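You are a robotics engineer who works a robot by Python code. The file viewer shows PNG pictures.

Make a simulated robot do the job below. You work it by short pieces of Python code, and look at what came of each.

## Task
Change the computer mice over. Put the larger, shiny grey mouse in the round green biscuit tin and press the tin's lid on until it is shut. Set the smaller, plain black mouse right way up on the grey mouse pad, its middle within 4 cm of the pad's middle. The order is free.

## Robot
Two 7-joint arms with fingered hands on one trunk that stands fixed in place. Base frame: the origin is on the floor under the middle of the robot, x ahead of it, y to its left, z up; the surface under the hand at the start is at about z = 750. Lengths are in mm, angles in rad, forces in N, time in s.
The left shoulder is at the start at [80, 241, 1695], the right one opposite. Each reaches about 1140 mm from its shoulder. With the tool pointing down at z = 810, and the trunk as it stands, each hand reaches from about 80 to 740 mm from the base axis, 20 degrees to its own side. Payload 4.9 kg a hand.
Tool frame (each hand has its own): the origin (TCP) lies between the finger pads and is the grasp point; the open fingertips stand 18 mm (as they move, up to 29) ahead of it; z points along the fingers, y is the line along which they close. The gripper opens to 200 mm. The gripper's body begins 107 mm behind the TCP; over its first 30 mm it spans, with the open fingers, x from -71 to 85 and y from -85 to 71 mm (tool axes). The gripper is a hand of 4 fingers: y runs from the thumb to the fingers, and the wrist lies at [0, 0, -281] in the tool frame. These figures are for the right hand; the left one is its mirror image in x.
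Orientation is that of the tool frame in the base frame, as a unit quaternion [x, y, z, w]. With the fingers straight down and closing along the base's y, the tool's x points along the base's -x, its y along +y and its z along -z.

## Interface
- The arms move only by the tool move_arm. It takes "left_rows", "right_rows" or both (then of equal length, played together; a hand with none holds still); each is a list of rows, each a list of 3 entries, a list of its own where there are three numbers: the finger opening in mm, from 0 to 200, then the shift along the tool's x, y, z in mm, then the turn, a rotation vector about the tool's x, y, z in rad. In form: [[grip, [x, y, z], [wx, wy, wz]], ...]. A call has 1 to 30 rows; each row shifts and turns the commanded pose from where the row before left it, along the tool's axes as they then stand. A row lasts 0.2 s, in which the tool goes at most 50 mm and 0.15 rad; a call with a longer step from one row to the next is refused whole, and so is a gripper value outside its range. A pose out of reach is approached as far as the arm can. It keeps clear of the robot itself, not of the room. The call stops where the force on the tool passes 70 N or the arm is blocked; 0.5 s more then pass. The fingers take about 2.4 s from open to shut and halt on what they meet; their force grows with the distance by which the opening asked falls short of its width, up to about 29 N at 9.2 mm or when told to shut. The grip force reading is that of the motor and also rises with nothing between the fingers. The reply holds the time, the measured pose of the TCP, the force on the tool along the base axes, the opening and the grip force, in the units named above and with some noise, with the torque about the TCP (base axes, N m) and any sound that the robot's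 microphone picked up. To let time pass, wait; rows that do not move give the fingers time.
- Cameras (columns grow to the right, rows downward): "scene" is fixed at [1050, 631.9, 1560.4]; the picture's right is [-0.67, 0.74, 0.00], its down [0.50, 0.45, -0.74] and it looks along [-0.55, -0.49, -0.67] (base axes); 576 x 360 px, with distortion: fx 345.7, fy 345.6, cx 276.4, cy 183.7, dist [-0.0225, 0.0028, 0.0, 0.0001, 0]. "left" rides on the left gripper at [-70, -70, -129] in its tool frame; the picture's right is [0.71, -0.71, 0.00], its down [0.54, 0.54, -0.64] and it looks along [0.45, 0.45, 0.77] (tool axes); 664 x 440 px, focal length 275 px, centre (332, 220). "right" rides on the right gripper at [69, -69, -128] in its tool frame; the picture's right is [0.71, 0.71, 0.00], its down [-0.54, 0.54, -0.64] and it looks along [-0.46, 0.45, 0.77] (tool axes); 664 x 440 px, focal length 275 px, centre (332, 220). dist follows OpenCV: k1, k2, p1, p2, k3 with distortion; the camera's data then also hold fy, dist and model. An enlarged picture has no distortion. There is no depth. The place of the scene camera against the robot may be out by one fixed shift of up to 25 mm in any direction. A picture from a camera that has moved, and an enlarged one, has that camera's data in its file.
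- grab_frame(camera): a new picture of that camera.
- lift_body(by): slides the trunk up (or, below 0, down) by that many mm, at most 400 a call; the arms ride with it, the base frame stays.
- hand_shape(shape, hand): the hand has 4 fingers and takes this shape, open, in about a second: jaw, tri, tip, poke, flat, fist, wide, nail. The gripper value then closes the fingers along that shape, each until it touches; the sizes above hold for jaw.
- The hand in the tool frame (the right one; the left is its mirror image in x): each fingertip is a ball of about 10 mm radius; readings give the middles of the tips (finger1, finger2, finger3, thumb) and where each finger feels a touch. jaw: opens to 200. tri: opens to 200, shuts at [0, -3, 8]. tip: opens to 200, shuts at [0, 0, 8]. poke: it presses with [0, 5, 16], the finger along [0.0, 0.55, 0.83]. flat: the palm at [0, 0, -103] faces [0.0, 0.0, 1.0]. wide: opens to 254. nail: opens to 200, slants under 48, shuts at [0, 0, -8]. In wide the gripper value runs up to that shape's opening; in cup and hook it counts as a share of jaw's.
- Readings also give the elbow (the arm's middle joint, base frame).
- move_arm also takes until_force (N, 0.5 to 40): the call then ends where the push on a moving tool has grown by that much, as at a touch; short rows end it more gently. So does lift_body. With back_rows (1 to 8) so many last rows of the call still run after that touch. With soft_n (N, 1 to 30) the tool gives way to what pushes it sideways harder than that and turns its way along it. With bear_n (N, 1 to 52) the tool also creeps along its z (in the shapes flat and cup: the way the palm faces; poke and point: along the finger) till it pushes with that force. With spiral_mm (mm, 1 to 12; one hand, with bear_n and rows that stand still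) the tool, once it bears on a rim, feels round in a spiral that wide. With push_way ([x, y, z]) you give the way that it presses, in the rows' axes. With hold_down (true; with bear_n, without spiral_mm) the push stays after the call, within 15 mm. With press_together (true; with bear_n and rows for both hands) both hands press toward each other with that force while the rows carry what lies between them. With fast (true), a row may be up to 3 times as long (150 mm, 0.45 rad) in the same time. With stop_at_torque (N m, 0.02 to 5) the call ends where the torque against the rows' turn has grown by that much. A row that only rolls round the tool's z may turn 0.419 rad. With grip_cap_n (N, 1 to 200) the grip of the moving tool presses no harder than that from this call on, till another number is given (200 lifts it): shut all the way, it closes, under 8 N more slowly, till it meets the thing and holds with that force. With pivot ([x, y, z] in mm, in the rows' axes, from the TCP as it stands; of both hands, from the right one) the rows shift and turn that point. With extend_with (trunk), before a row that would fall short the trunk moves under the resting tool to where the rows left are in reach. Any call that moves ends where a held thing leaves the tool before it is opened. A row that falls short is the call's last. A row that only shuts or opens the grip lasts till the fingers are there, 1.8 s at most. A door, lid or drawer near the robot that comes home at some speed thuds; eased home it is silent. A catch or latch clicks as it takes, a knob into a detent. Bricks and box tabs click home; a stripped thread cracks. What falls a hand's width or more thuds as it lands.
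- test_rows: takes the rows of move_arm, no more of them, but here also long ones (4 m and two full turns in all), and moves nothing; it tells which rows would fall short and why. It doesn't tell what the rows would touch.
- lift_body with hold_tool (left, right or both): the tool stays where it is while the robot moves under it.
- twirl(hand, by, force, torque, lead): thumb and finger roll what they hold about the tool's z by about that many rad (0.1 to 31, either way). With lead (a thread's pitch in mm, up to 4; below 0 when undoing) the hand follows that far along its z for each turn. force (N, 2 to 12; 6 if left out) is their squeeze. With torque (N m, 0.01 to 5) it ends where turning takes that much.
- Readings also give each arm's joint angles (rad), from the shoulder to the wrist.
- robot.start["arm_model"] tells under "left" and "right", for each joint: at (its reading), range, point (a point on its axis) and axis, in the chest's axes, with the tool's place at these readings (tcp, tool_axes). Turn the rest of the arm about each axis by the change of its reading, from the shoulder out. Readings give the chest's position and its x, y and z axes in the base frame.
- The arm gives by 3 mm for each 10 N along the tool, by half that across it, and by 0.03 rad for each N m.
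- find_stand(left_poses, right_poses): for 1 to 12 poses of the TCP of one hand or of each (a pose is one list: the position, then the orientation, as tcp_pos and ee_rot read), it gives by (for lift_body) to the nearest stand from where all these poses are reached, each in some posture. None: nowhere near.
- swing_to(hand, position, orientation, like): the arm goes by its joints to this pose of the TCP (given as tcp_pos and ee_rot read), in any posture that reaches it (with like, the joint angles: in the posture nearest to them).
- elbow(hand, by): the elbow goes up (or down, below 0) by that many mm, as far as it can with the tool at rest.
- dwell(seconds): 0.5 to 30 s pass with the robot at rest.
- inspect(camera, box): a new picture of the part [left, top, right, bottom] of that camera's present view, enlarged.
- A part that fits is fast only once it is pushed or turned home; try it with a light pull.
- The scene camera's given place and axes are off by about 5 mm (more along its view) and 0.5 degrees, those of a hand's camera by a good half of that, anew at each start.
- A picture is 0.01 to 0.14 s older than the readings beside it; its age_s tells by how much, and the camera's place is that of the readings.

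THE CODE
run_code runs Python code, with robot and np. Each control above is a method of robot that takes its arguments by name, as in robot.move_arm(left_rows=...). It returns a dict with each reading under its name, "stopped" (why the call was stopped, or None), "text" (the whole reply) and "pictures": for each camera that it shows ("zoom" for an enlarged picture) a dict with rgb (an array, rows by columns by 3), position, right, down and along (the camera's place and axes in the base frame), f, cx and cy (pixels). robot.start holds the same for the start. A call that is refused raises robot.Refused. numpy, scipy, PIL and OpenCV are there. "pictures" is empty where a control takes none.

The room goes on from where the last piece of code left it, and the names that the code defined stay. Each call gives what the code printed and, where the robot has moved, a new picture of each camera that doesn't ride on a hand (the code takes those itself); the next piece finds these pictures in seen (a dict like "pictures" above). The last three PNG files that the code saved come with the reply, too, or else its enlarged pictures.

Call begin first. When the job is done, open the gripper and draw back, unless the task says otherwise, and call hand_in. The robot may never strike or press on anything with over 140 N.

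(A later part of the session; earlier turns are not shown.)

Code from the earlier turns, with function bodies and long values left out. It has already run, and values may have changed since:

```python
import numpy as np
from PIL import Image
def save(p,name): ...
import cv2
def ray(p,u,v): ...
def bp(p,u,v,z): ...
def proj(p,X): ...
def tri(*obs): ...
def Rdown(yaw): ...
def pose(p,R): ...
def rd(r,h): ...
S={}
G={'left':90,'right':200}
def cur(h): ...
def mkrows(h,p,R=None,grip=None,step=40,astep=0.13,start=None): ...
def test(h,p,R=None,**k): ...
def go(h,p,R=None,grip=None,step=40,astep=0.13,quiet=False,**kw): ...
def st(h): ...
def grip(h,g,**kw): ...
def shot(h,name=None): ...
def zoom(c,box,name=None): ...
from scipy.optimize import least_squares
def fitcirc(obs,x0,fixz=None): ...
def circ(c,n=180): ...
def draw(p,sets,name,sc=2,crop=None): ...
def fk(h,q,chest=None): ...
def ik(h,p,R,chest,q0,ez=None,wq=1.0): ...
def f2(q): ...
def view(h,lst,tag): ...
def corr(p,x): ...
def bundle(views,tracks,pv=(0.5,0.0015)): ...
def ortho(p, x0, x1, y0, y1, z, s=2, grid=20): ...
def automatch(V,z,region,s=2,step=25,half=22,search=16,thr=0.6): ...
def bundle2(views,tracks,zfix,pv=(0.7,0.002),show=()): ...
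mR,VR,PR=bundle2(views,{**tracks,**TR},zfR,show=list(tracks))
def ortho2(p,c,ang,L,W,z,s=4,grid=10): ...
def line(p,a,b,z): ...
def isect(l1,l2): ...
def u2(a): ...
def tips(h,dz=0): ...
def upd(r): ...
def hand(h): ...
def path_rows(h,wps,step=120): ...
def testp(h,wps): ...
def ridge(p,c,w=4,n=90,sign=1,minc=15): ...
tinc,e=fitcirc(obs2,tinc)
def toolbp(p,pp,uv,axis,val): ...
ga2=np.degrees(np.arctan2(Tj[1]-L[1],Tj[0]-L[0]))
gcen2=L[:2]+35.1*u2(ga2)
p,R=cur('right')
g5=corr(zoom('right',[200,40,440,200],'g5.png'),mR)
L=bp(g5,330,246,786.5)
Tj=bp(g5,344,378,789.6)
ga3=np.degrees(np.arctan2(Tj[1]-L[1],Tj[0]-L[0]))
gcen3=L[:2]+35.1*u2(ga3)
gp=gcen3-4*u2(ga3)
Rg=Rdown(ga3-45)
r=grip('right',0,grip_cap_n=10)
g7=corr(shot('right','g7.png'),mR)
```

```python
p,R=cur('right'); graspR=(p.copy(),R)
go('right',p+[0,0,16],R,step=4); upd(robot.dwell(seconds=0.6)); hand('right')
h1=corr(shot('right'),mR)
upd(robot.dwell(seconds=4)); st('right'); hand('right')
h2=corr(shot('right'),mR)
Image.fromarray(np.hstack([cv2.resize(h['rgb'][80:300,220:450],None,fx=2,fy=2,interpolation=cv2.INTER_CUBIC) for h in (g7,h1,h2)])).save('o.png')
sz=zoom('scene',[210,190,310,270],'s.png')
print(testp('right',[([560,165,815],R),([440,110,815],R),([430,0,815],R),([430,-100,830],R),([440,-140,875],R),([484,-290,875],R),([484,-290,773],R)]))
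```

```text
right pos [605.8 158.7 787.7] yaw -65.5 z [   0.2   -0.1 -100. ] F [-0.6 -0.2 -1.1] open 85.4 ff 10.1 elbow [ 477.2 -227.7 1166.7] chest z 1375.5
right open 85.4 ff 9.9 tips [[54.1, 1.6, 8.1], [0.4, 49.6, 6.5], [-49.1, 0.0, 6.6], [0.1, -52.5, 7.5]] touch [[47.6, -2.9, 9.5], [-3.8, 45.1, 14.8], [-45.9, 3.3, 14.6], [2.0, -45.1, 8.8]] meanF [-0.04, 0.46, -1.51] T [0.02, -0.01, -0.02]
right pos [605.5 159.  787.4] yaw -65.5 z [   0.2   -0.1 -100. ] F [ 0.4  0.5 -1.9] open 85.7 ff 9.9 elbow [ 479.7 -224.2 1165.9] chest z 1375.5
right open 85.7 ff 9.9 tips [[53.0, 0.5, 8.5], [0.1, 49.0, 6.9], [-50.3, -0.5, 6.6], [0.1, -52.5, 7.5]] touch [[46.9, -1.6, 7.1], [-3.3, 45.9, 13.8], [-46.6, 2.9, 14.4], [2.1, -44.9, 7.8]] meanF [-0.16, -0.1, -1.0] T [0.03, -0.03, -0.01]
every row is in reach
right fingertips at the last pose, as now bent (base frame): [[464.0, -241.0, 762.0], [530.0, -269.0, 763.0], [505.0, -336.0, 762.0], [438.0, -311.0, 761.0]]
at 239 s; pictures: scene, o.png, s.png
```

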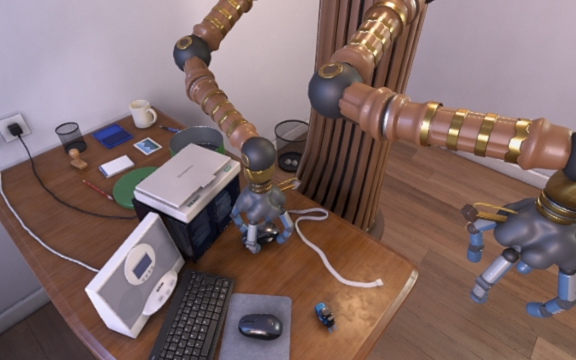

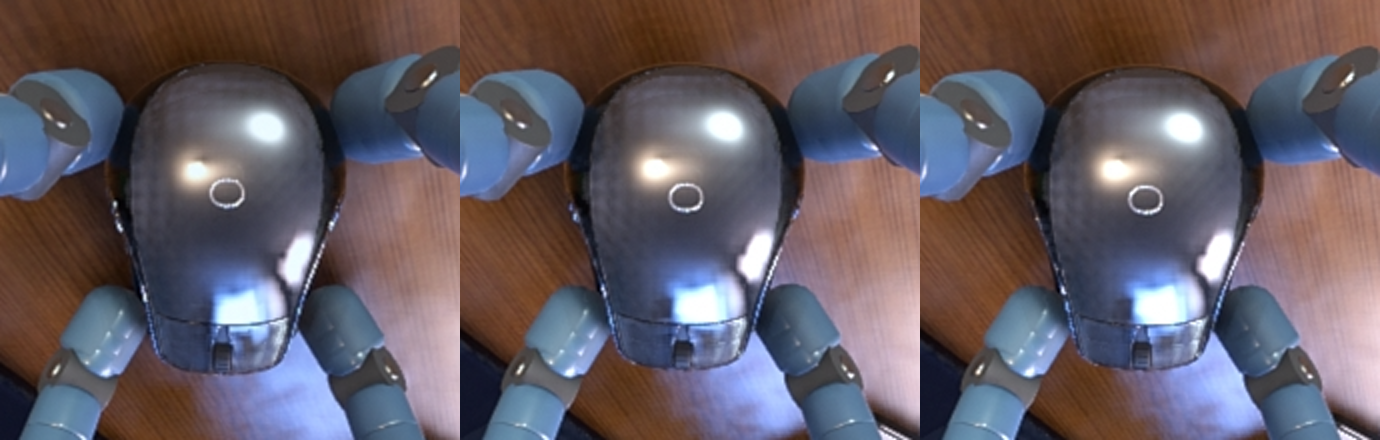

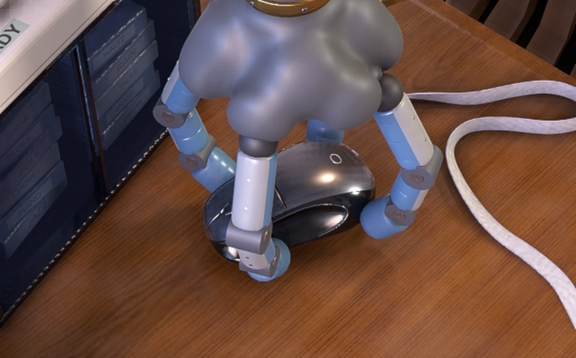

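```python
def gopath(h,wps,step=20,astep=0.1,**kw):
    rows=[];s=cur(h)
    for p,R in wps:
        rows+=mkrows(h,p,R,step=step,astep=astep,start=s); s=(np.array(p,float),R)
    for i in range(0,len(rows),30):
        r=upd(robot.move_arm(**{h+'_rows':rows[i:i+30]},**kw))
        if r['stopped']: print('STOPPED',r['stopped']); break
    st(h); return r
Rg=Rdown(-65.5)
r=gopath('right',[([590,162,808],Rg),([540,165,812],Rg),([440,110,812],Rg),([428,0,812],Rg),([428,-70,825],Rg)]); hand('right')
if not r['stopped'] and len([t for t in S.get('right_touch',[]) if t])==4:
    r=gopath('right',[([430,-100,875],Rg),([460,-220,875],Rg),([tinc[0],tinc[1],875],Rg)]); 
upd(robot.dwell(seconds=0.5)); st('right'); hand('right')
k1=corr(shot('right','k1.png'),mR)
_=draw(k1,[circ(tinc)],'d1.png')
sz=zoom('scene',[140,70,260,170],'s.png')
```

```text
right pos [427.9 -71.6 822.4] yaw -65.0 z [  -0.4    0.9 -100. ] F [-0.9 -0.1 -0.8] open 85.8 ff 10.2 elbow [ 407.5 -479.6 1182.9] chest z 1373.8
right open 85.8 ff 10.2 tips [[53.6, 0.6, 6.9], [0.3, 48.8, 7.6], [-50.3, -0.5, 6.6], [0.1, -52.5, 7.5]] touch [[47.2, -1.9, 8.6], [-4.6, 46.6, 16.0], [-46.9, 3.5, 16.3], [2.1, -44.9, 8.1]] meanF None T [0.03, -0.02, 0.0]
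right pos [ 484.  -287.8  876.1] yaw -66.1 z [   0.6   -0.2 -100. ] F [ 0.1  0.1 -0.3] open 85.8 ff 10.3 elbow [ 286.2 -631.2 1293.1] chest z 1373.9
right pos [ 483.9 -287.8  876.1] yaw -66.1 z [   0.6   -0.2 -100. ] F [-0.6  0.6  0.6] open 85.8 ff 9.7 elbow [ 286.2 -631.2 1293.1] chest z 1373.9
right open 85.8 ff 9.7 tips [[53.6, 0.6, 6.9], [0.2, 50.0, 7.6], [-50.3, -0.5, 6.6], [0.1, -52.5, 7.5]] touch [[47.1, -2.5, 8.4], [-4.0, 45.7, 16.3], [-46.2, 4.4, 17.1], [1.9, -45.4, 8.5]] meanF [0.19, -0.02, -1.11] T [0.0, 0.02, 0.02]
at 248 s; pictures: scene, k1.png, d1.png, s.png
```

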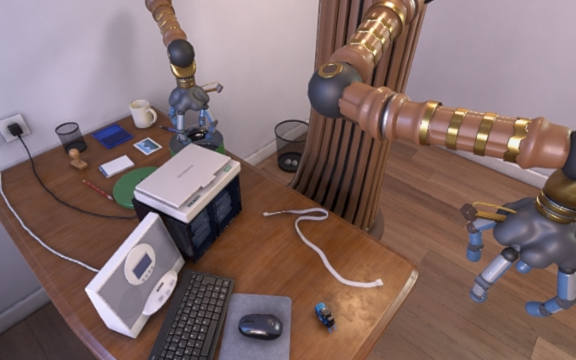

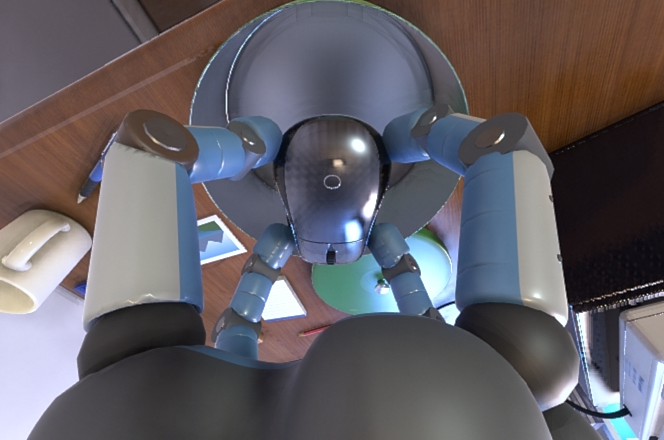

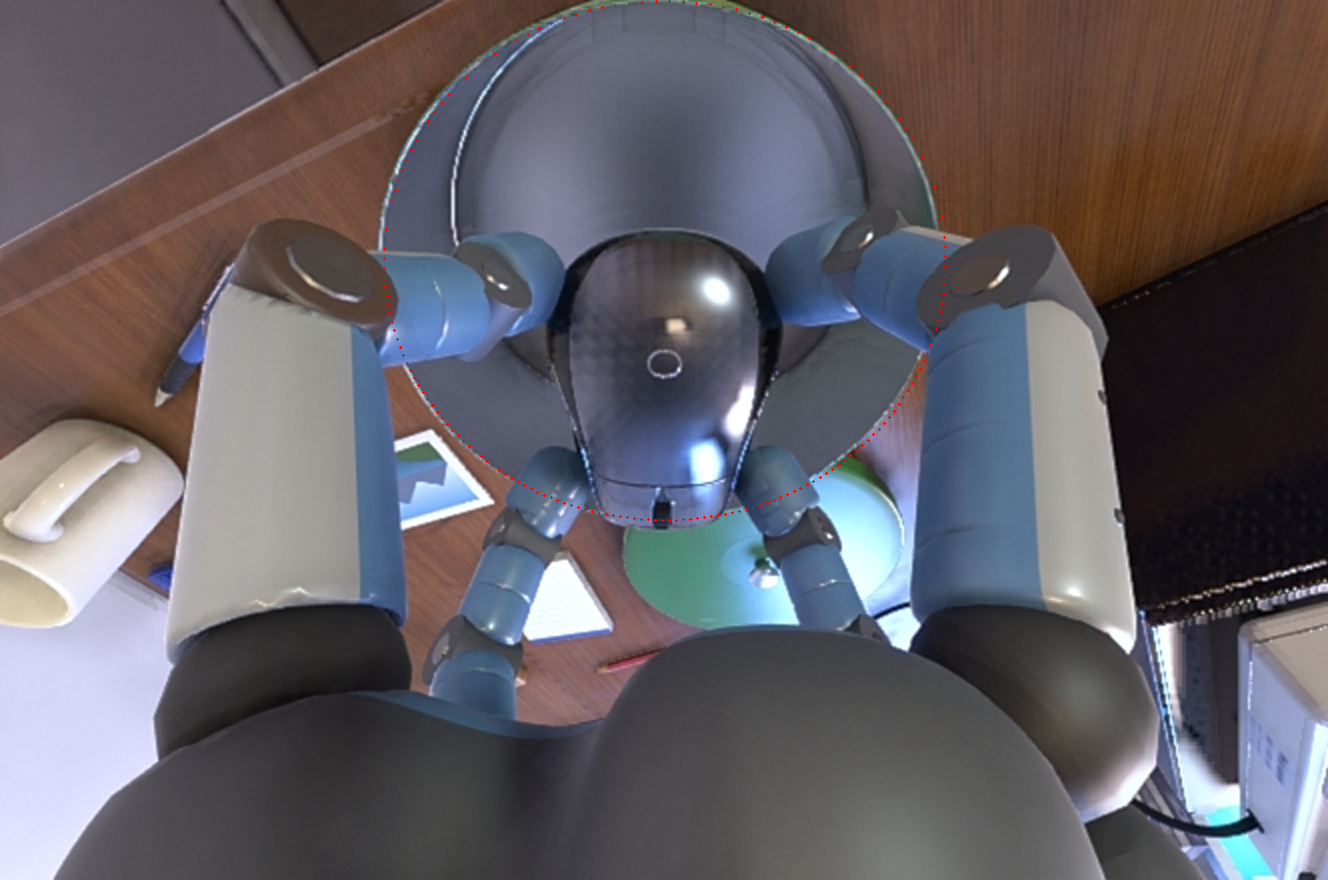

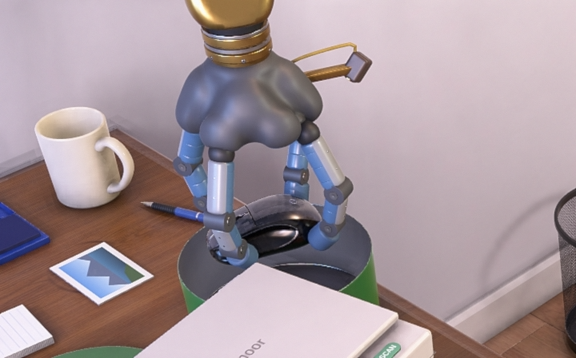

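```python
def fitxy(p,pts,c):
    s=least_squares(lambda x:[np.hypot(*(bp(p,u,v,c[2])[:2]-x))-c[3] for u,v in pts],c[:2],loss='soft_l1',f_scale=0.5); return s.x,s.fun
pts=ridge(k1,tinc,w=4,n=180,minc=10); xy,e=fitxy(k1,pts,tinc); print(len(pts),xy,np.round(e,1))
xy2,e=fitxy(k1,[(190.5,120),(467.5,108),(221,37),(436,38),(215,208),(443,208)],tinc); print(xy2,e)
tgt=xy+0.8*u2(-20.5)
go('right',[*tgt,830],Rg,step=12,until_force=4)
upd(robot.dwell(seconds=0.5))
go('right',[*tgt,802],Rg,step=6,until_force=3)
upd(robot.dwell(seconds=0.5)); st('right'); hand('right')
k2=corr(shot('right','k2.png'),mR)
_=draw(k2,[circ([*xy,tinc[2],tinc[3]])],'d1.png')
sz=zoom('scene',[160,100,240,160],'s.png')
```

```text
98 [ 483.5 -291.4] [-1.3 -1.5 -1.4 -1.6 -1.2 -0.9 -0.6 -0.8 -0.7 -0.7 -0.6 -0.7 -0.6 -1.
 -0.9 -0.6 -0.8 -0.4 -0.3 -0.3 -0.3 -0.2 -0.2 -0.2 -0.2 -0.2 -0.2 -0.2
 -0.1 -0.1 -0.2 -0.1 -0.1 -0.2 -0.2  0.1  0.   0.1  0.3  0.2  0.2  0.3
  0.3 -0.6 -0.9 -1.3 -1.9 -2.3  0.2 -0.  -0.1 -0.1 -0.1 -0.1 -0.3 -0.2
 -0.2 -0.1 -0.3 -0.2 -0.2 -0.2 -0.3 -0.3 -0.3 -0.3 -0.2 -0.3 -0.3 -0.3
 -0.5 -0.1  1.1 -0.6 -0.5 -0.5 -0.5 -0.6 -0.6 -0.6 -0.5 -0.5 -0.4 -0.4
 -0.1 -0.3 -0.5 -0.2 -0.1 -0.3  0.   4.3 -6.2 -6.2 -0.4 -0.3 -1.   2.3]
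[ 481.5 -290.6] [-1.4 -1.   1.2  0.8  2.9  1.4]
right pos [ 482.6 -292.5  830.4] yaw -65.5 z [   0.2   -0.1 -100. ] F [-0.3  1.3 -1.9] open 85.8 ff 9.8 elbow [ 282.6 -625.9 1263.4] chest z 1373.9
right pos [ 484.3 -292.1  801. ] yaw -65.3 z [  -0.3    0.2 -100. ] F [-0.2  0.6 -1.9] open 85.8 ff 10.8 elbow [ 286.3 -618.1 1250.9] chest z 1375.0
right pos [ 484.2 -292.2  801.4] yaw -65.3 z [  -0.3    0.2 -100. ] F [ 0.4  0.2 -0.9] open 85.8 ff 10.4 elbow [ 289.1 -617.4 1246.9] chest z 1375.1
right open 85.8 ff 10.4 tips [[53.6, 0.6, 6.9], [0.2, 50.0, 7.6], [-50.3, -0.5, 6.6], [0.1, -52.5, 7.5]] touch [[48.1, -2.5, 7.8], [-3.5, 47.0, 16.0], [-46.9, 4.4, 16.8], [1.3, -44.6, 8.4]] meanF [-0.07, 0.32, -0.84] T [0.0, -0.01, -0.01]
at 253 s; pictures: scene, k2.png, d1.png, s.png
```

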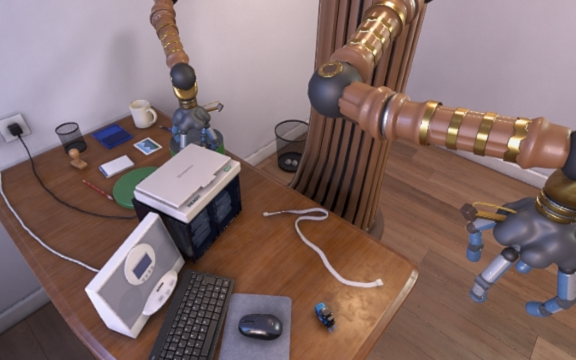

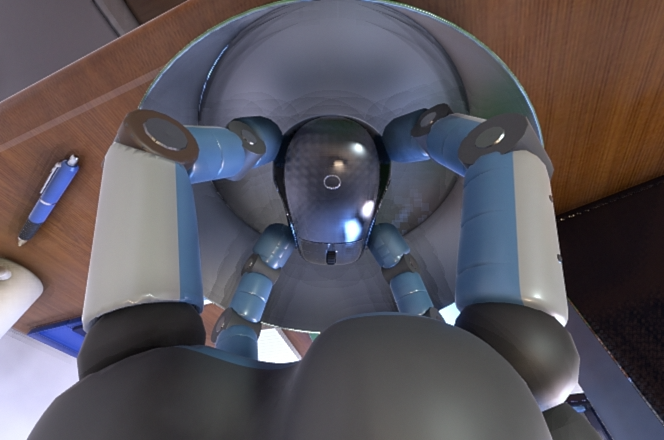

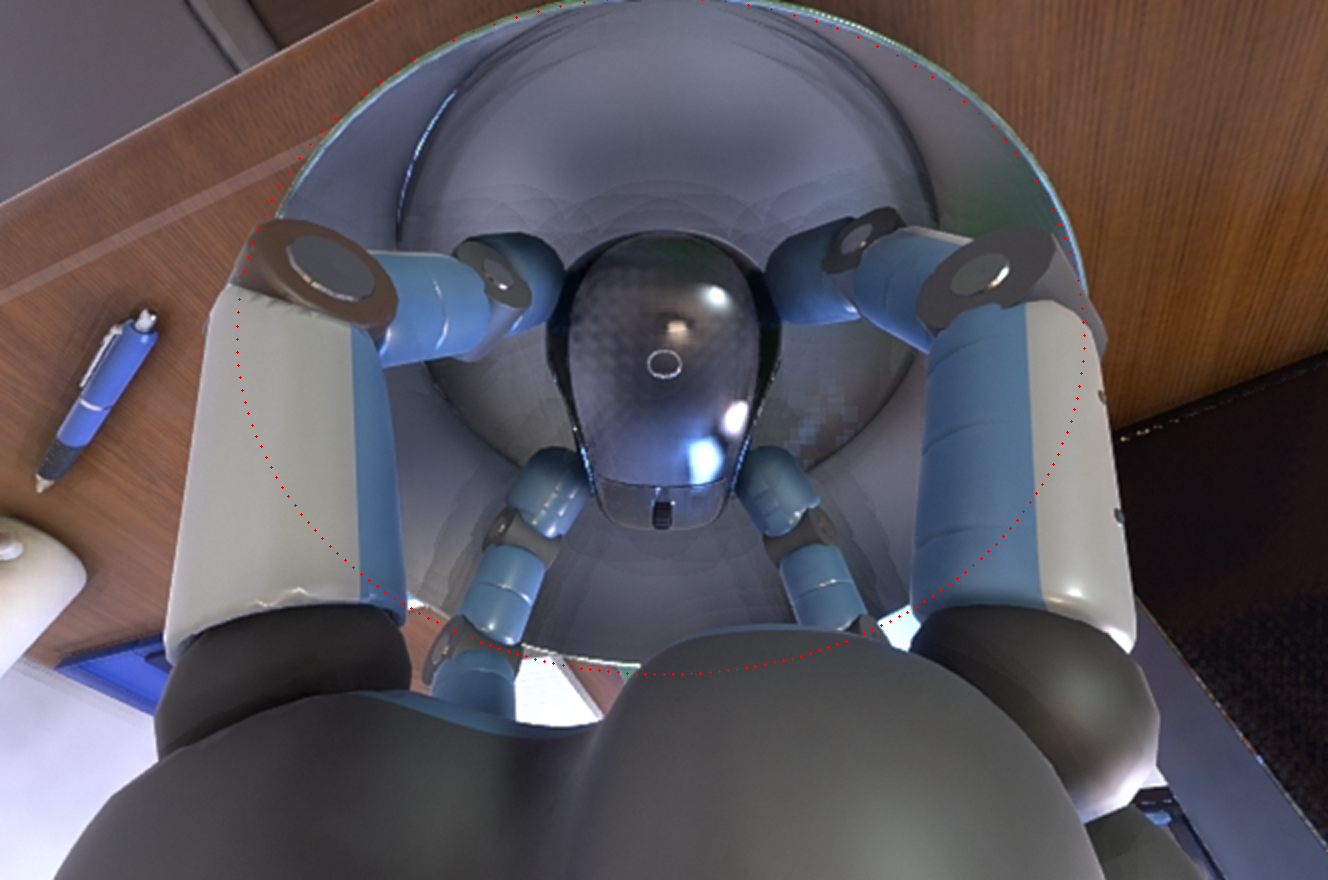

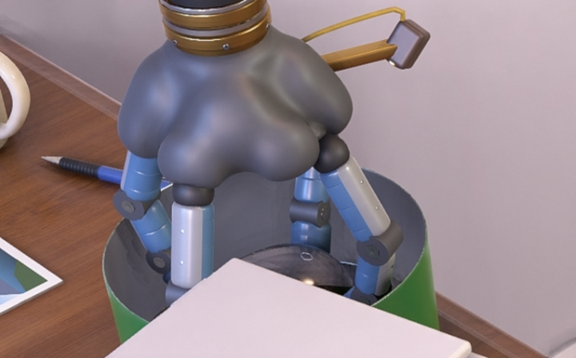

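```python
tgt=np.array([484.0,-290.6])
r=go('right',[*tgt,772],Rg,step=2.5,until_force=2.5)
upd(robot.dwell(seconds=0.5)); st('right'); hand('right')
k3=corr(shot('right','k3.png'),mR)
sz=zoom('scene',[160,100,240,160],'s.png')
```

```text
STOPPED stopped in row 7 (right hand): the force on the tool changed by as much as was asked; the commanded pose now lies on the row's line, as far along as the tool got
right pos [ 485.  -290.8  787.9] yaw -65.1 z [  -0.4   -0.7 -100. ] F [ 0.   0.1 -1.4] open 85.1 ff 10.1 elbow [ 287.5 -617.  1241.8] chest z 1375.0
right pos [ 485.  -290.7  788. ] yaw -65.2 z [  -0.4   -0.7 -100. ] F [-0.7  0.9 -1. ] open 86.0 ff 9.7 elbow [ 287.5 -617.  1241.8] chest z 1375.1
right open 86.0 ff 9.7 tips [[53.6, 0.6, 6.9], [0.2, 50.0, 7.6], [-48.7, -2.3, 6.7], [-0.3, -52.6, 6.4]] touch [[47.3, -2.6, 8.0], [-5.3, 47.3, 16.7], [-46.2, 2.9, 16.0], [2.3, -44.5, 7.7]] meanF [-0.41, 1.46, -0.53] T [-0.13, -0.02, -0.02]
at 255 s; pictures: scene, k3.png, s.png
```

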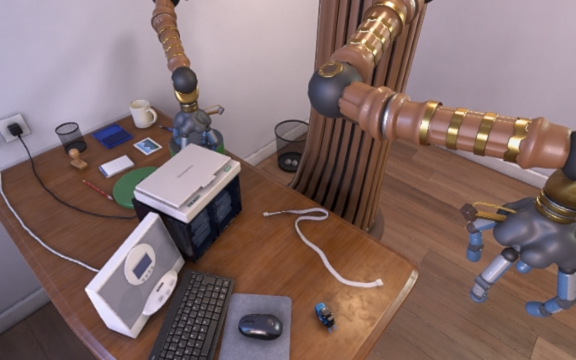

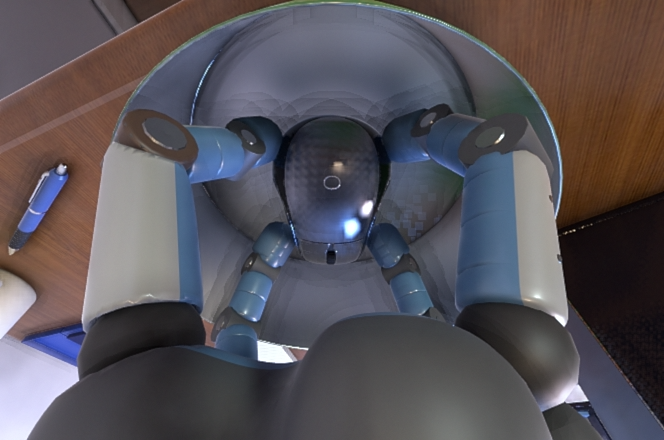

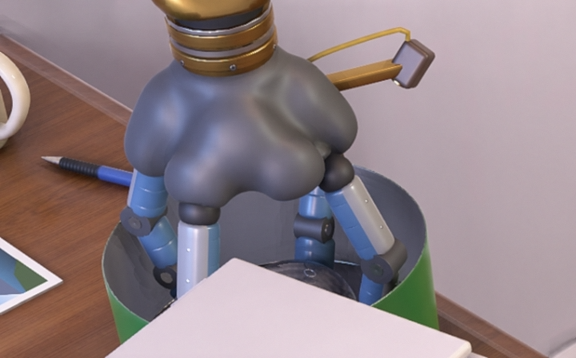

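```python
def nudge(h,d,g=None,n=3,**kw):
    p,R=cur(h); g=G[h] if g is None else g
    r=upd(robot.move_arm(**{h+'_rows':[[float(g),[float(x) for x in R.inv().apply(d)],[0,0,0]]]+[[float(g),[0,0,0],[0,0,0]]]*n},**kw))
    print(np.array(S[h+'_tcp_pos']),'F',S.get(h+'_mean force'),'T',S[h+'_torque'],'open',S[h+'_opening'],r['stopped'] or '')
    return np.array(S.get(h+'_mean force',S[h+'_contact_force']))
F=nudge('right',[-0.5,1.4,0])
for i in range(7):
    lat=np.clip(F[:2]*0.4,-1,1)*(np.abs(F[:2])>0.6)
    F=nudge('right',[lat[0],lat[1],-2])
    if F[2]>2.0 or np.linalg.norm(F[:2])>4 or S['right_opening']<83: break
hand('right')
k3=corr(shot('right','k3.png'),mR)
```

```text
[ 485.1 -290.3  788. ] F [-0.38, -0.22, -1.15] T [0.01, -0.05, 0.0] open 85.9 
[ 483.8 -289.6  789.1] F [1.14, -0.59, 1.26] T [-0.04, 0.06, 0.04] open 85.5 
[ 483.8 -289.4  788.7] F [-0.05, -1.44, 6.95] T [0.02, 0.08, 0.0] open 85.5 
right open 85.5 ff 9.8 tips [[53.6, 0.6, 6.9], [-0.1, 48.6, 7.8], [-49.1, -0.5, 6.8], [-0.3, -52.6, 6.4]] touch [[46.8, -2.4, 8.2], [-0.6, 92.6, -48.1], [-46.1, 2.8, 15.3], [2.4, -45.3, 8.1]] meanF [-0.05, -1.44, 6.95] T [0.02, 0.08, 0.0]
at 258 s; pictures: scene, k3.png
```

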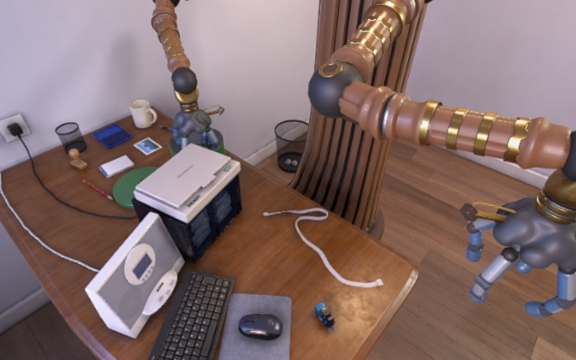

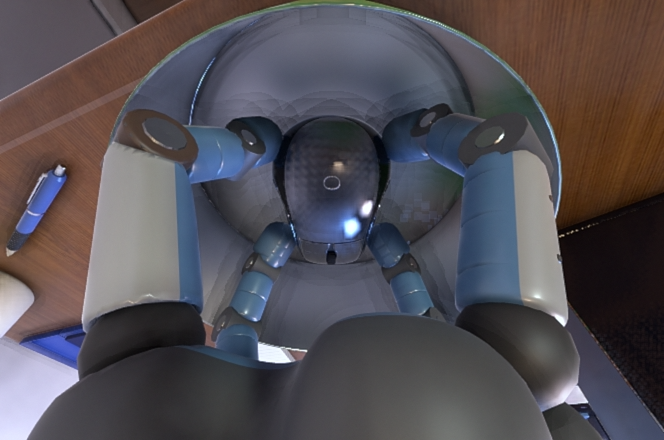

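```python
F=nudge('right',[0,0,4]); 
F=nudge('right',[-1.3,0.0,0])
for i in range(9):
    lat=np.clip(F[:2]*0.4,-0.7,0.7)*(np.abs(F[:2])>0.7)
    F=nudge('right',[lat[0],lat[1],-1.5]); print('   ',S.get('right_touch'))
    if F[2]>2.5 or np.linalg.norm(F[:2])>4 or S['right_opening']<83: break
hand('right')
k3=corr(shot('right','k3.png'),mR)
```

```text
[ 484.8 -290.7  790.3] F [-0.97, -0.3, -1.07] T [0.01, -0.04, 0.0] open 86.0 
[ 483.2 -290.3  788.5] F [0.87, 0.12, -0.82] T [-0.04, 0.05, 0.03] open 86.3 
[ 483.7 -289.4  789. ] F [0.76, -0.43, 1.82] T [-0.07, 0.28, 0.06] open 86.3 
    [[47.0, -2.3, 8.0], [-4.0, 47.7, 17.2], [-46.3, 4.1, 16.0], [2.0, -45.3, 8.4]]
[ 483.2 -289.8  788.1] F [0.52, 0.74, 6.59] T [-0.12, 0.3, 0.01] open 85.2 
    [[46.0, -2.3, 7.6], [-3.5, 47.6, 16.9], [-46.1, 5.0, 17.4], [2.0, -45.4, 7.5]]
right open 85.2 ff 9.8 tips [[53.6, 0.6, 6.9], [1.6, 49.8, 6.5], [-48.9, -1.4, 6.9], [-0.1, -52.0, 8.1]] touch [[46.0, -2.3, 7.6], [-3.5, 47.6, 16.9], [-46.1, 5.0, 17.4], [2.0, -45.4, 7.5]] meanF [0.52, 0.74, 6.59] T [-0.12, 0.3, 0.01]
at 262 s; pictures: scene, k3.png
```

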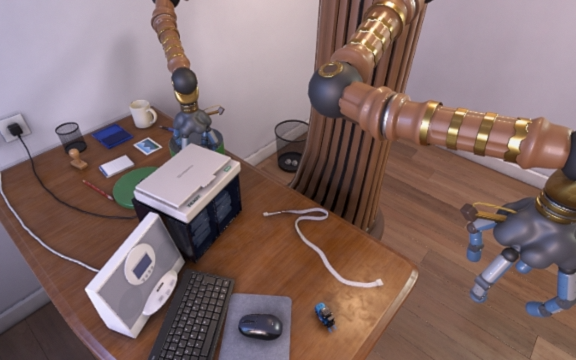

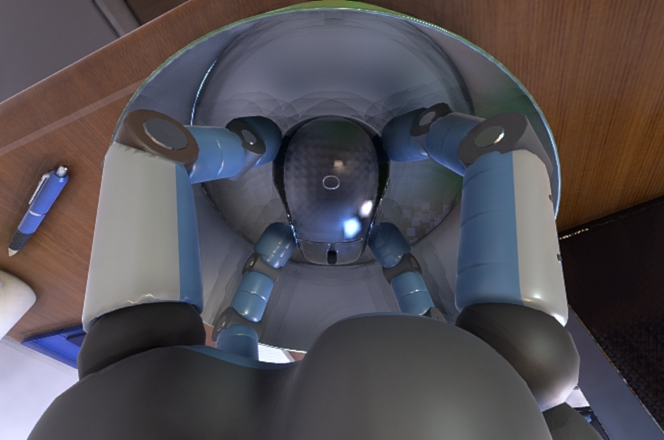

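```python
F=nudge('right',[0.4,0,2.0])
ims=[]
for cap in (5,3,1.5):
    r=upd(robot.move_arm(right_rows=[[0,[0,0,0],[0,0,0]]]*5,grip_cap_n=cap)); print(cap,r['stopped'],[k for k in r if 'sound' in k]); hand('right')
    ims.append(corr(shot('right'),mR))
    if S['right_opening']<80 or not S.get('right_touch'): break
g=max(S['right_opening'],84)+4
r=upd(robot.move_arm(right_rows=[[float(g),[0,0,0],[0,0,0]]]*4,grip_cap_n=5)); G['right']=g; st('right'); hand('right'); print([l for l in r['text'].split('\n') if 'sound' in l or 'heard' in l])
ims.append(corr(shot('right','k4.png'),mR))
Image.fromarray(np.hstack([cv2.resize(h['rgb'][80:300,240:430],None,fx=2,fy=2,interpolation=cv2.INTER_CUBIC) for h in ims])).save('o.png')
```

```text
[ 485.3 -289.9  788.2] F [-1.22, 0.55, 0.32] T [-0.05, 0.01, 0.03] open 85.2 
5 None []
right open 85.6 ff 5.4 tips [[51.3, 0.7, 7.9], [0.3, 49.3, 8.1], [-50.8, -1.1, 7.0], [-0.1, -52.0, 8.1]] touch [[45.8, -3.2, 8.4], [-1.4, 92.1, -47.5], [-47.8, 4.7, 18.7], [2.3, -44.8, 9.4]] meanF [-1.11, 0.6, 0.07] T [-0.02, 0.01, 0.06]
3 None []
right open 80.5 ff 2.9 tips [[46.9, -0.9, 7.4], [-0.2, 46.8, 6.9], [-47.3, 0.4, 6.6], [0.4, -47.6, 6.2]] touch [None, [-7.4, 41.5, 5.3], None, [0.1, -39.1, 10.7]] meanF [-0.88, 0.5, 0.1] T [0.01, -0.02, 0.02]
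1.5 None []
right open 77.2 ff 1.4 tips [[47.2, 0.6, 8.4], [-1.0, 45.8, 7.1], [-46.9, 0.3, 7.7], [-0.8, -46.2, 7.1]] touch None meanF [-0.23, -0.04, -0.06] T [0.0, -0.02, 0.0]
right pos [ 484.9 -290.4  789.4] yaw -65.1 z [  -0.3   -0.5 -100. ] F [-2.7  0.1  3.4] open 88.5 ff 0.0 elbow [ 287.3 -616.1 1240.1] chest z 1375.1
right open 88.5 ff 0.0 tips [[53.4, 0.1, 9.4], [0.1, 52.8, 8.8], [-54.4, -0.4, 8.1], [0.0, -54.1, 7.6]] touch [None, [-0.7, 92.6, -47.2], [-92.9, 2.0, -46.6], [1.5, -92.6, -45.9]] meanF [-0.56, 0.53, 1.34] T [-0.09, -0.06, 0.07]
[]
at 268 s; pictures: scene, k4.png, o.png
```

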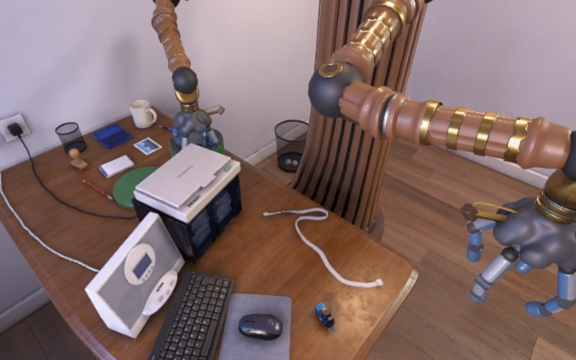

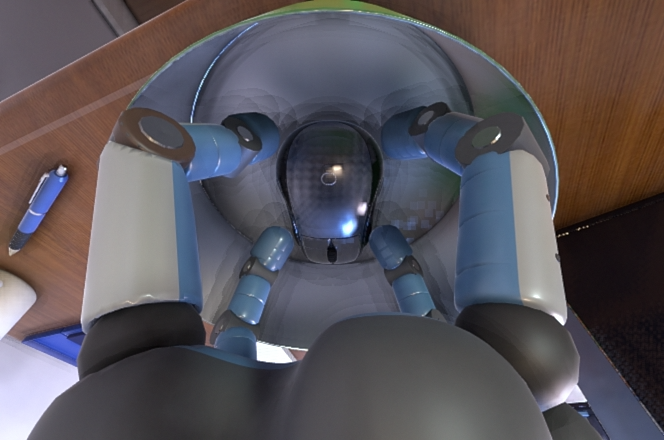

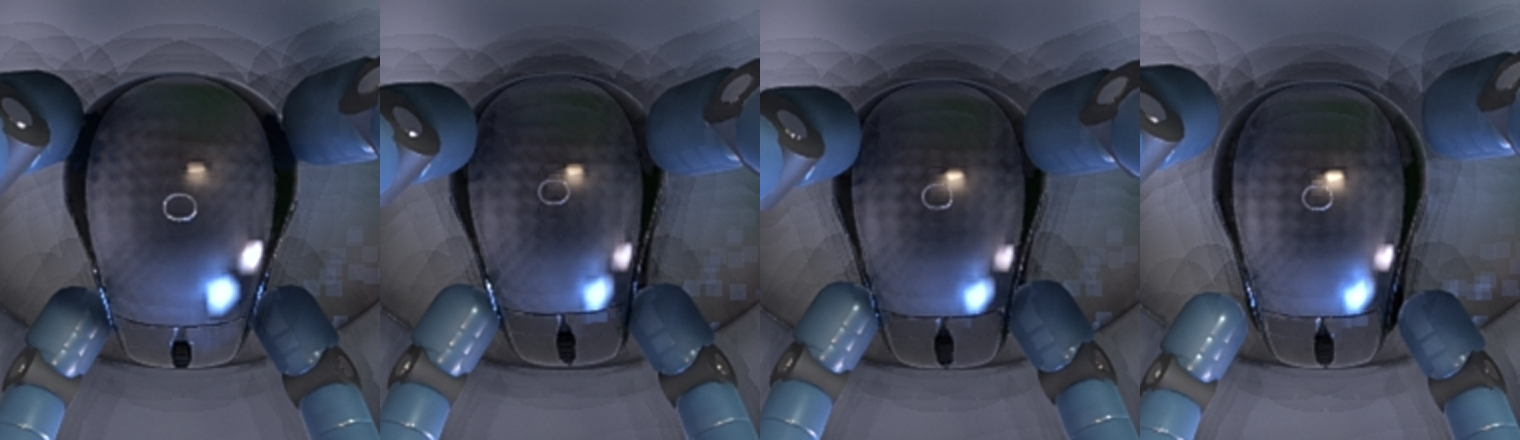

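```python
upd(robot.move_arm(right_rows=[[83,[0,0,0],[0,0,0]],[83,[0,0,-2],[0,0,0]],[83,[0,0,-3],[0,0,0]],[83,[0,0,-4],[0,0,0]],[83,[0,0,0],[0,0,0]],[83,[0,0,0],[0,0,0]]])); G['right']=83; st('right'); hand('right')
p,R=cur('right')
r=go('right',[484,-290.5,830],Rg,step=6,until_force=3); hand('right')
if not r['stopped']:
    go('right',[484,-290.5,900],Rg,step=20)
    grip('right',200,grip_cap_n=200)
    upd(robot.dwell(seconds=0.5)); k5=corr(shot('right','k5.png'),mR)
    pts=ridge(k5,tinc,w=5,n=180,minc=10); xy,e=fitxy(k5,pts,tinc); print(len(pts),xy,np.median(np.abs(e)))
    st('right')
```

```text
right pos [ 485.  -290.6  789.6] yaw -65.1 z [  -0.4   -0.2 -100. ] F [-0.2 -0.2  0.2] open 83.3 ff 0.1 elbow [ 286.1 -615.  1240.2] chest z 1375.7
right open 83.3 ff 0.1 tips [[50.9, 0.5, 7.8], [0.3, 50.9, 7.7], [-50.4, -0.5, 8.7], [0.2, -50.8, 7.5]] touch [None, None, None, [1.3, -93.4, -44.5]] meanF None T [0.02, 0.01, 0.02]
right pos [ 482.5 -289.   831.4] yaw -65.8 z [  -0.4   -0.2 -100. ] F [-0.4 -0.1  0.2] open 83.3 ff 0.0 elbow [ 285.2 -623.1 1259.2] chest z 1375.7
right open 83.3 ff 0.0 tips [[50.9, 0.5, 7.8], [0.3, 50.9, 7.7], [-52.4, 0.6, 8.3], [0.2, -50.8, 7.5]] touch None meanF None T [0.01, -0.01, 0.06]
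right pos [ 483.7 -291.   898.5] yaw -65.3 z [   0.2    0.3 -100. ] F [-0.6  0.5 -0.8] open 83.3 ff 0.0 elbow [ 282.6 -636.  1307.4] chest z 1377.5
153 [ 483.7 -289.5] 0.9876862441170289
right pos [ 483.8 -291.1  898.3] yaw -65.3 z [   0.2    0.3 -100. ] F [-1.1 -0.5 -0.3] open 198.9 ff 0.1 elbow [ 282.6 -636.  1307.4] chest z 1377.5
at 275 s; pictures: scene, k5.png
```

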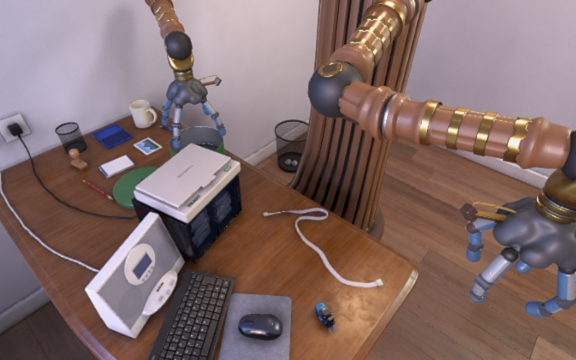

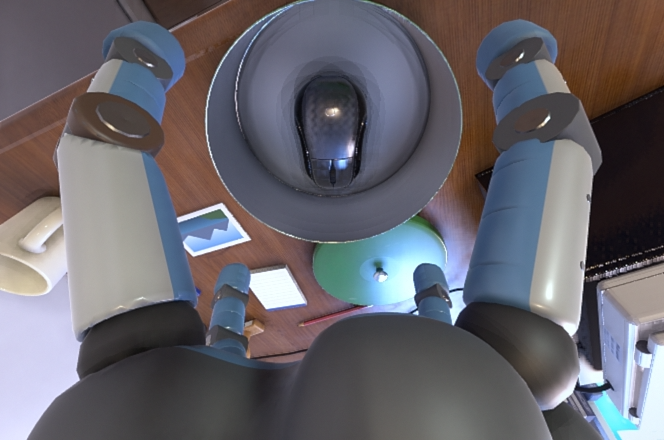

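```python
r=upd(robot.elbow(hand='right',by=-80)); st('right'); print(f2(S['right_joint angles']))
upd(robot.dwell(seconds=0.5)); k6=corr(zoom('right',[167,0,497,250],'k6.png'),mR)
pts=ridge(k6,tinc,w=5,n=180,minc=10); print(fitcirc([(k6,pts)],tinc)[0], fitcirc([(k6,pts)],tinc,fixz=834)[0])
go('right',[600,-295,900],Rg); 
go('right',[640,-300,850],Rg,grip=110,step=20); upd(robot.dwell(seconds=0.6))
n1=corr(shot('right','n1.png'),mR); u,v=proj(n1,[714.5,-302.6,773]); print(u,v)
n1z=corr(zoom('right',[u-45,v-30,u+45,v+30],'n1z.png'),mR)
```

```text
right pos [ 483.7 -291.4  897.9] yaw -65.3 z [   0.2    0.3 -100. ] F [ 0.   0.2 -0.4] open 198.9 ff 0.1 elbow [ 242.7 -632.  1224.2] chest z 1377.1
[1.27 1.25 -1.92 2.25 1.10 -1.51 0.62]
[ 390.8 -255.5 1030.4    0. ] [ 484.2 -289.6  834.    95.5]
right pos [ 600.4 -295.3  900.6] yaw -65.4 z [  -0.2    0.1 -100. ] F [ 0.9 -0.2  0.3] open 198.9 ff 0.1 elbow [ 311.3 -595.3 1226.3] chest z 1375.3
right pos [ 640.5 -299.8  852.6] yaw -65.5 z [  -0.    -0.4 -100. ] F [-1.9  0.3 -0.6] open 137.9 ff 0.0 elbow [ 331.5 -574.8 1210.8] chest z 1374.5
356.0954307639916 213.0669958514151
at 280 s; pictures: scene, k6.png, n1.png, n1z.png
```

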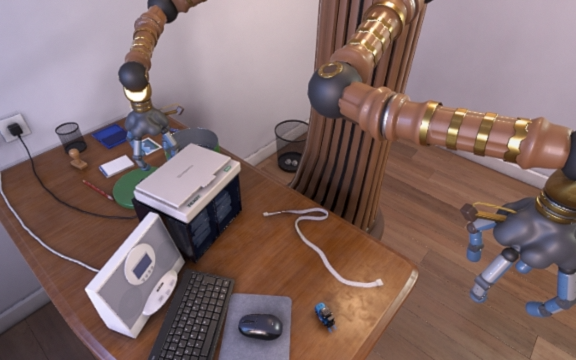

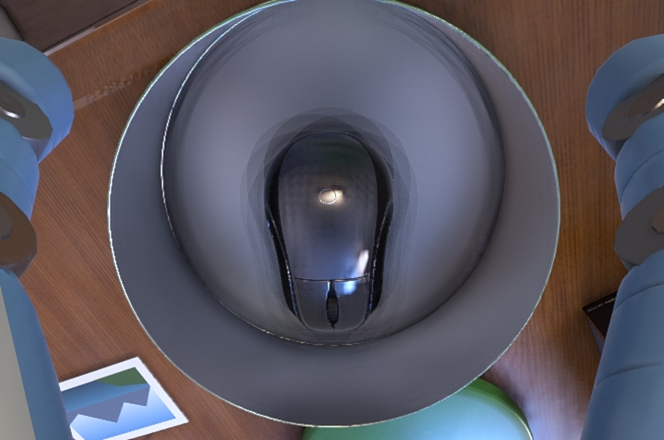

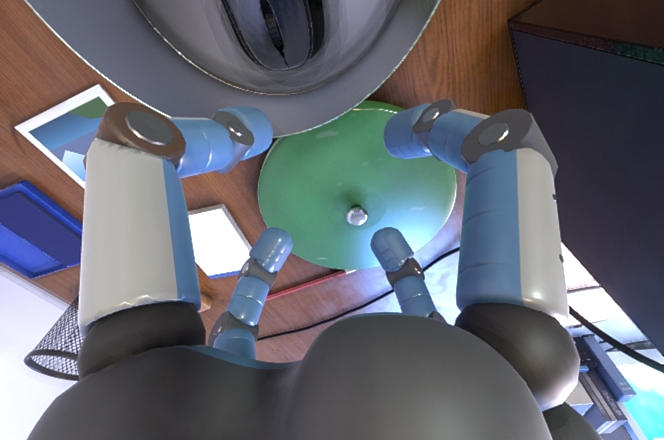

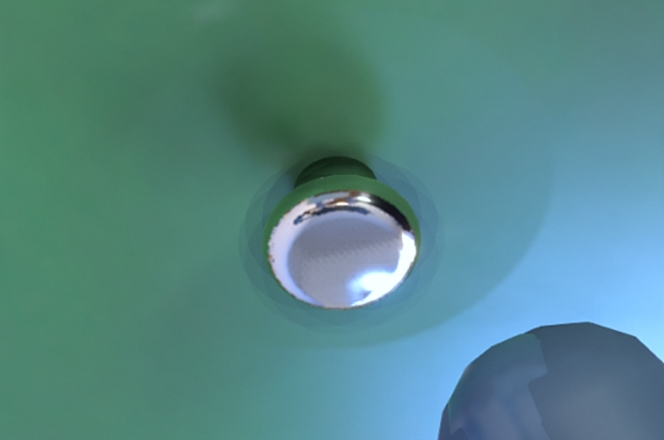

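```python
hand('right')
p,R=cur('right'); go('right',p+[0,0,50],R,step=15)
go('right',[520,-300,920],Rg,grip=200); upd(robot.dwell(seconds=0.8))
k7=corr(zoom('right',[167,0,497,250],'k7.png'),mR)
go('right',[484,-291,898],Rg); upd(robot.dwell(seconds=0.8))
k8=corr(zoom('right',[167,0,497,250],'k8.png'),mR)
for k in (k6,k7,k8):
    pts=ridge(k,[484,-289.6,834,95.8],w=9,n=180,minc=10); c,e=fitcirc([(k,pts)],tinc,fixz=834); print(len(pts),c,np.median(np.abs(e)))
print('cap',bp(n1z,262,250,777),bp(n1z,422,250,777),bp(n1z,342,176,776),bp(n1z,342,310,779), 'top',tri((n1z,342,258),(VR['r2'],451,178),(VR['r4'],160,176),(VR['r0'],266,397)))
for zz in (762,765,768): print(zz,'stem',bp(n1z,335,156,zz),bp(n1z,294,186,zz),bp(n1z,377,184,zz))
```

```text
right open 104.6 ff 0.1 tips [[60.2, -0.8, 8.5], [0.2, 60.0, 8.5], [-60.6, -0.3, 8.3], [0.1, -62.6, 7.9]] touch None meanF [-0.52, 0.05, 0.59] T [-0.02, -0.02, 0.01]
right pos [ 642.5 -299.8  900.6] yaw -65.4 z [   0.6   -0.2 -100. ] F [ 0.   0.1 -0.5] open 109.1 ff 0.1 elbow [ 335.8 -582.5 1230.4] chest z 1374.4
right pos [ 519.9 -297.4  920.2] yaw -65.9 z [  -0.1   -0.2 -100. ] F [0.8 0.  0.7] open 198.1 ff 0.0 elbow [ 261.5 -624.9 1229.1] chest z 1374.2
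right pos [ 483.3 -292.5  897.4] yaw -65.5 z [   0.6    0.1 -100. ] F [-0.1  0.  -0.5] open 199.0 ff 0.1 elbow [ 237.1 -629.1 1218.9] chest z 1375.9
163 [ 484.2 -289.6  834.    95.5] 0.1
27 [ 495.4 -293.   834.    96.2] 1.05
34 [ 492.7 -292.1  834.    96. ] 1.3
cap [ 712.9 -312.3  777. ] [ 720.4 -292.2  777. ] [ 705.4 -298.7  776. ] [ 725.2 -305.   779. ] top (array([ 714.6, -302.4,  781.2]), [0.5, 0.5, 0.3, 0.3])
762 stem [ 712.4 -300.9  762. ] [ 715.4 -307.8  762. ] [ 719.1 -296.8  762. ]
765 stem [ 710.1 -300.4  765. ] [ 713.1 -307.2  765. ] [ 716.8 -296.4  765. ]
768 stem [ 707.9 -299.9  768. ] [ 710.9 -306.7  768. ] [ 714.5 -296.   768. ]
at 285 s; pictures: scene, k7.png, k8.png
```

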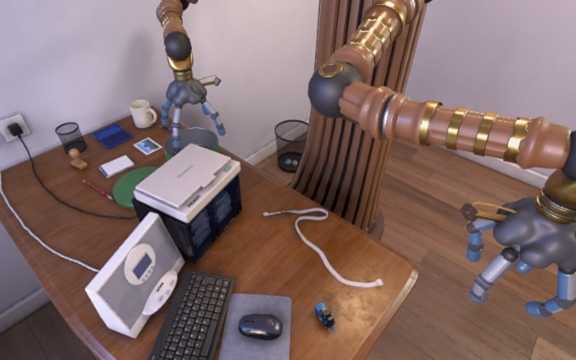

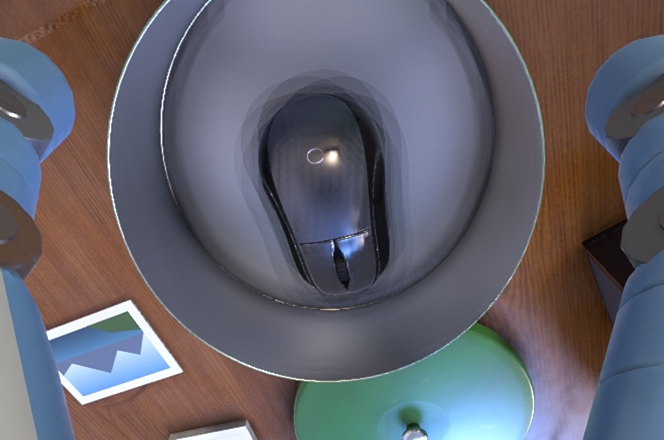

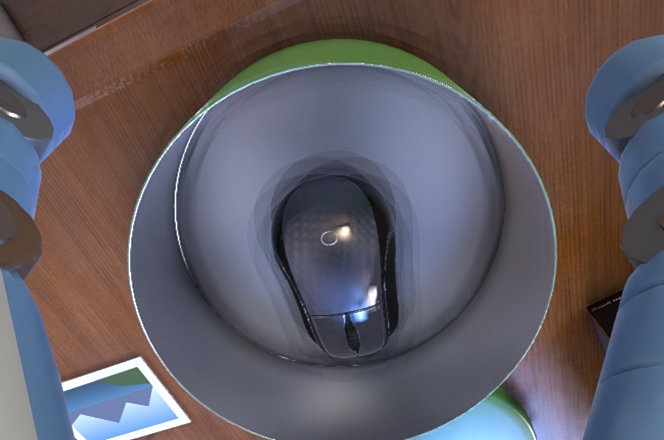

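```python
c0,e=fitcirc([(k8,[(340,64),(129,260),(556,255),(200,113),(480,103),(200,400),(500,387)])],tinc,fixz=834); print(c0,e)
ob=[]
for k in (k7,k8):
    pts=ridge(k,c0,w=6,n=180,minc=10); c,e=fitcirc([(k,pts)],c0,fixz=834); print(len(pts),c,np.median(np.abs(e))); ob.append((k,pts))
tin2=c.copy(); print('moved',np.linalg.norm(tin2[:2]-[484.2,-289.6]))
for zz in (832,834,836,838): print(zz,fitcirc([ob[1]],c0,fixz=zz)[0])
Tj=bp(k8,349,313,791); L=bp(k8,329,238,788); print(np.degrees(np.arctan2(Tj[1]-L[1],Tj[0]-L[0])))
Tj=bp(k6,333,281,791); L=bp(k6,328,196,788); print(np.degrees(np.arctan2(Tj[1]-L[1],Tj[0]-L[0])))
go('right',[560,-300,920],Rg)
go('right',[714.5,-302.4,920],Rg,grip=60)
grip('right',50)
go('right',[714.5,-302.4,830],Rg,step=20,until_force=4); upd(robot.dwell(seconds=0.6)); st('right')
n2=corr(shot('right','n2.png'),mR); u,v=proj(n2,[714.5,-302.6,775]); print(u,v)
n2z=corr(zoom('right',[u-60,v-40,u+60,v+40],'n2z.png'),mR)
```

```text
[ 501.3 -294.7  834.    95.4] [-0.5  0.4 -0.7  0.4  0.3 -0.6  0.7  0. ]
142 [ 503.  -295.9  834.    96.2] 0.1
142 [ 501.3 -295.5  834.    95.3] 0.1
moved 18.051196031335717
832 [ 502.4 -295.9  832.    96.2]
834 [ 501.3 -295.5  834.    95.3]
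836 [ 500.1 -295.1  836.    94.3]
838 [ 499.  -294.7  838.    93.3]
-5.920900346604072
-17.349552136967727
right pos [ 558.5 -299.4  920.2] yaw -65.3 z [  -0.8    0.3 -100. ] F [-0.5 -0.1  0.4] open 199.0 ff 0.1 elbow [ 286.6 -613.5 1236.6] chest z 1373.8
right pos [ 714.3 -304.8  922.1] yaw -65.3 z [   0.2   -0.4 -100. ] F [-0.5 -0.3 -0.4] open 124.6 ff 0.0 elbow [ 376.7 -551.9 1247.9] chest z 1373.9
right pos [ 714.3 -302.2  829.3] yaw -65.5 z [   0.     0.4 -100. ] F [-0.5 -0.5  0. ] open 50.6 ff 0.0 elbow [ 372.3 -531.5 1205.7] chest z 1375.2
right pos [ 714.1 -302.1  829.6] yaw -65.5 z [   0.2    0.3 -100. ] F [-0.4  0.6  0.5] open 50.6 ff 0.2 elbow [ 372.3 -531.5 1205.7] chest z 1375.2
330.6535587458104 162.03446057133266
at 294 s; pictures: scene, n2.png, n2z.png
```

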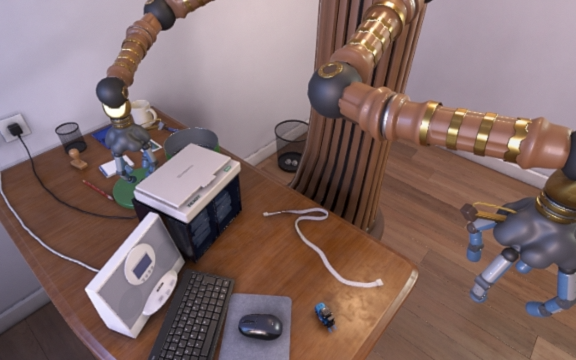

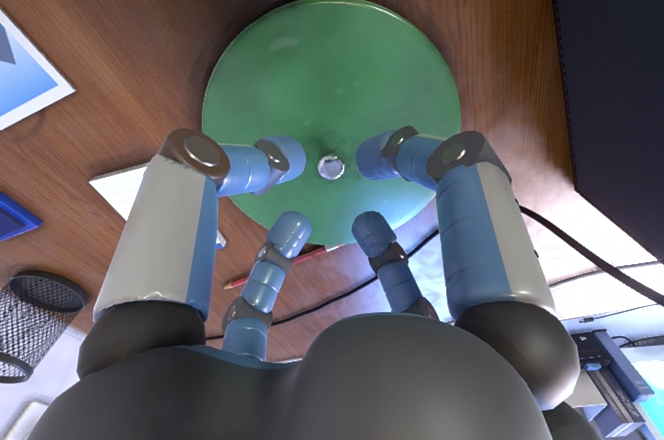

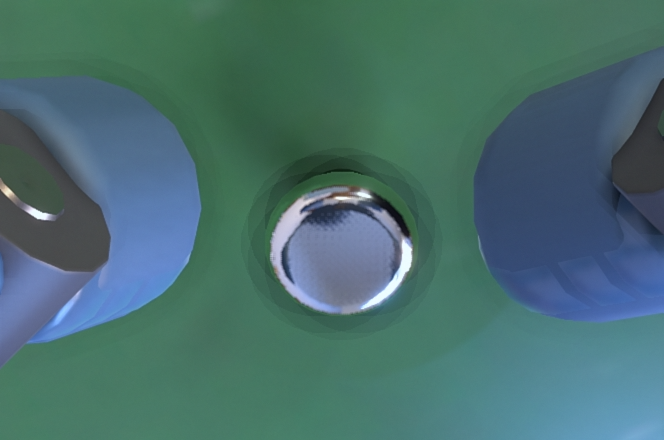

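```python
kn=bp(n2z,342,256,781); print(kn, bp(n2z,266,245,777),bp(n2z,420,245,777))
go('right',[714.6,-302.4,795],Rg,step=10,until_force=4); upd(robot.dwell(seconds=0.5))
r=go('right',[714.6,-302.4,775],Rg,step=2,until_force=2.5); upd(robot.dwell(seconds=0.5)); st('right'); hand('right')
n3=corr(shot('right','n3.png'),mR); u,v=proj(n3,[714.5,-302.6,775])
n3z=corr(zoom('right',[u-90,v-60,u+90,v+60],'n3z.png'),mR)
```

```text
[ 716.9 -302.6  781. ] [ 713.7 -312.6  777. ] [ 721.2 -292.7  777. ]
right pos [ 715.5 -301.8  796.9] yaw -65.5 z [   0.     0.4 -100. ] F [0.5 0.5 0. ] open 50.6 ff 0.1 elbow [ 377.8 -526.8 1190.7] chest z 1374.3
STOPPED stopped in row 7 (right hand): the force on the tool changed by as much as was asked; the commanded pose now lies on the row's line, as far along as the tool got
right pos [ 714.4 -301.4  787.7] yaw -65.5 z [   0.     0.4 -100. ] F [-0.6  0.6  0.4] open 50.7 ff 0.0 elbow [ 376.7 -520.6 1186.3] chest z 1374.3
right pos [ 715.1 -301.9  788.3] yaw -65.5 z [   0.     0.4 -100. ] F [-0.7  0.5  0.1] open 50.7 ff 0.0 elbow [ 373.7 -520.1 1187.5] chest z 1374.3
right open 50.7 ff 0.0 tips [[35.1, -0.6, 8.2], [0.5, 33.9, 8.1], [-35.2, 0.0, 8.4], [-0.1, -34.8, 7.7]] touch None meanF [-0.06, 0.2, 0.46] T [0.0, 0.01, 0.01]
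at 299 s; pictures: scene, n3.png, n3z.png
```

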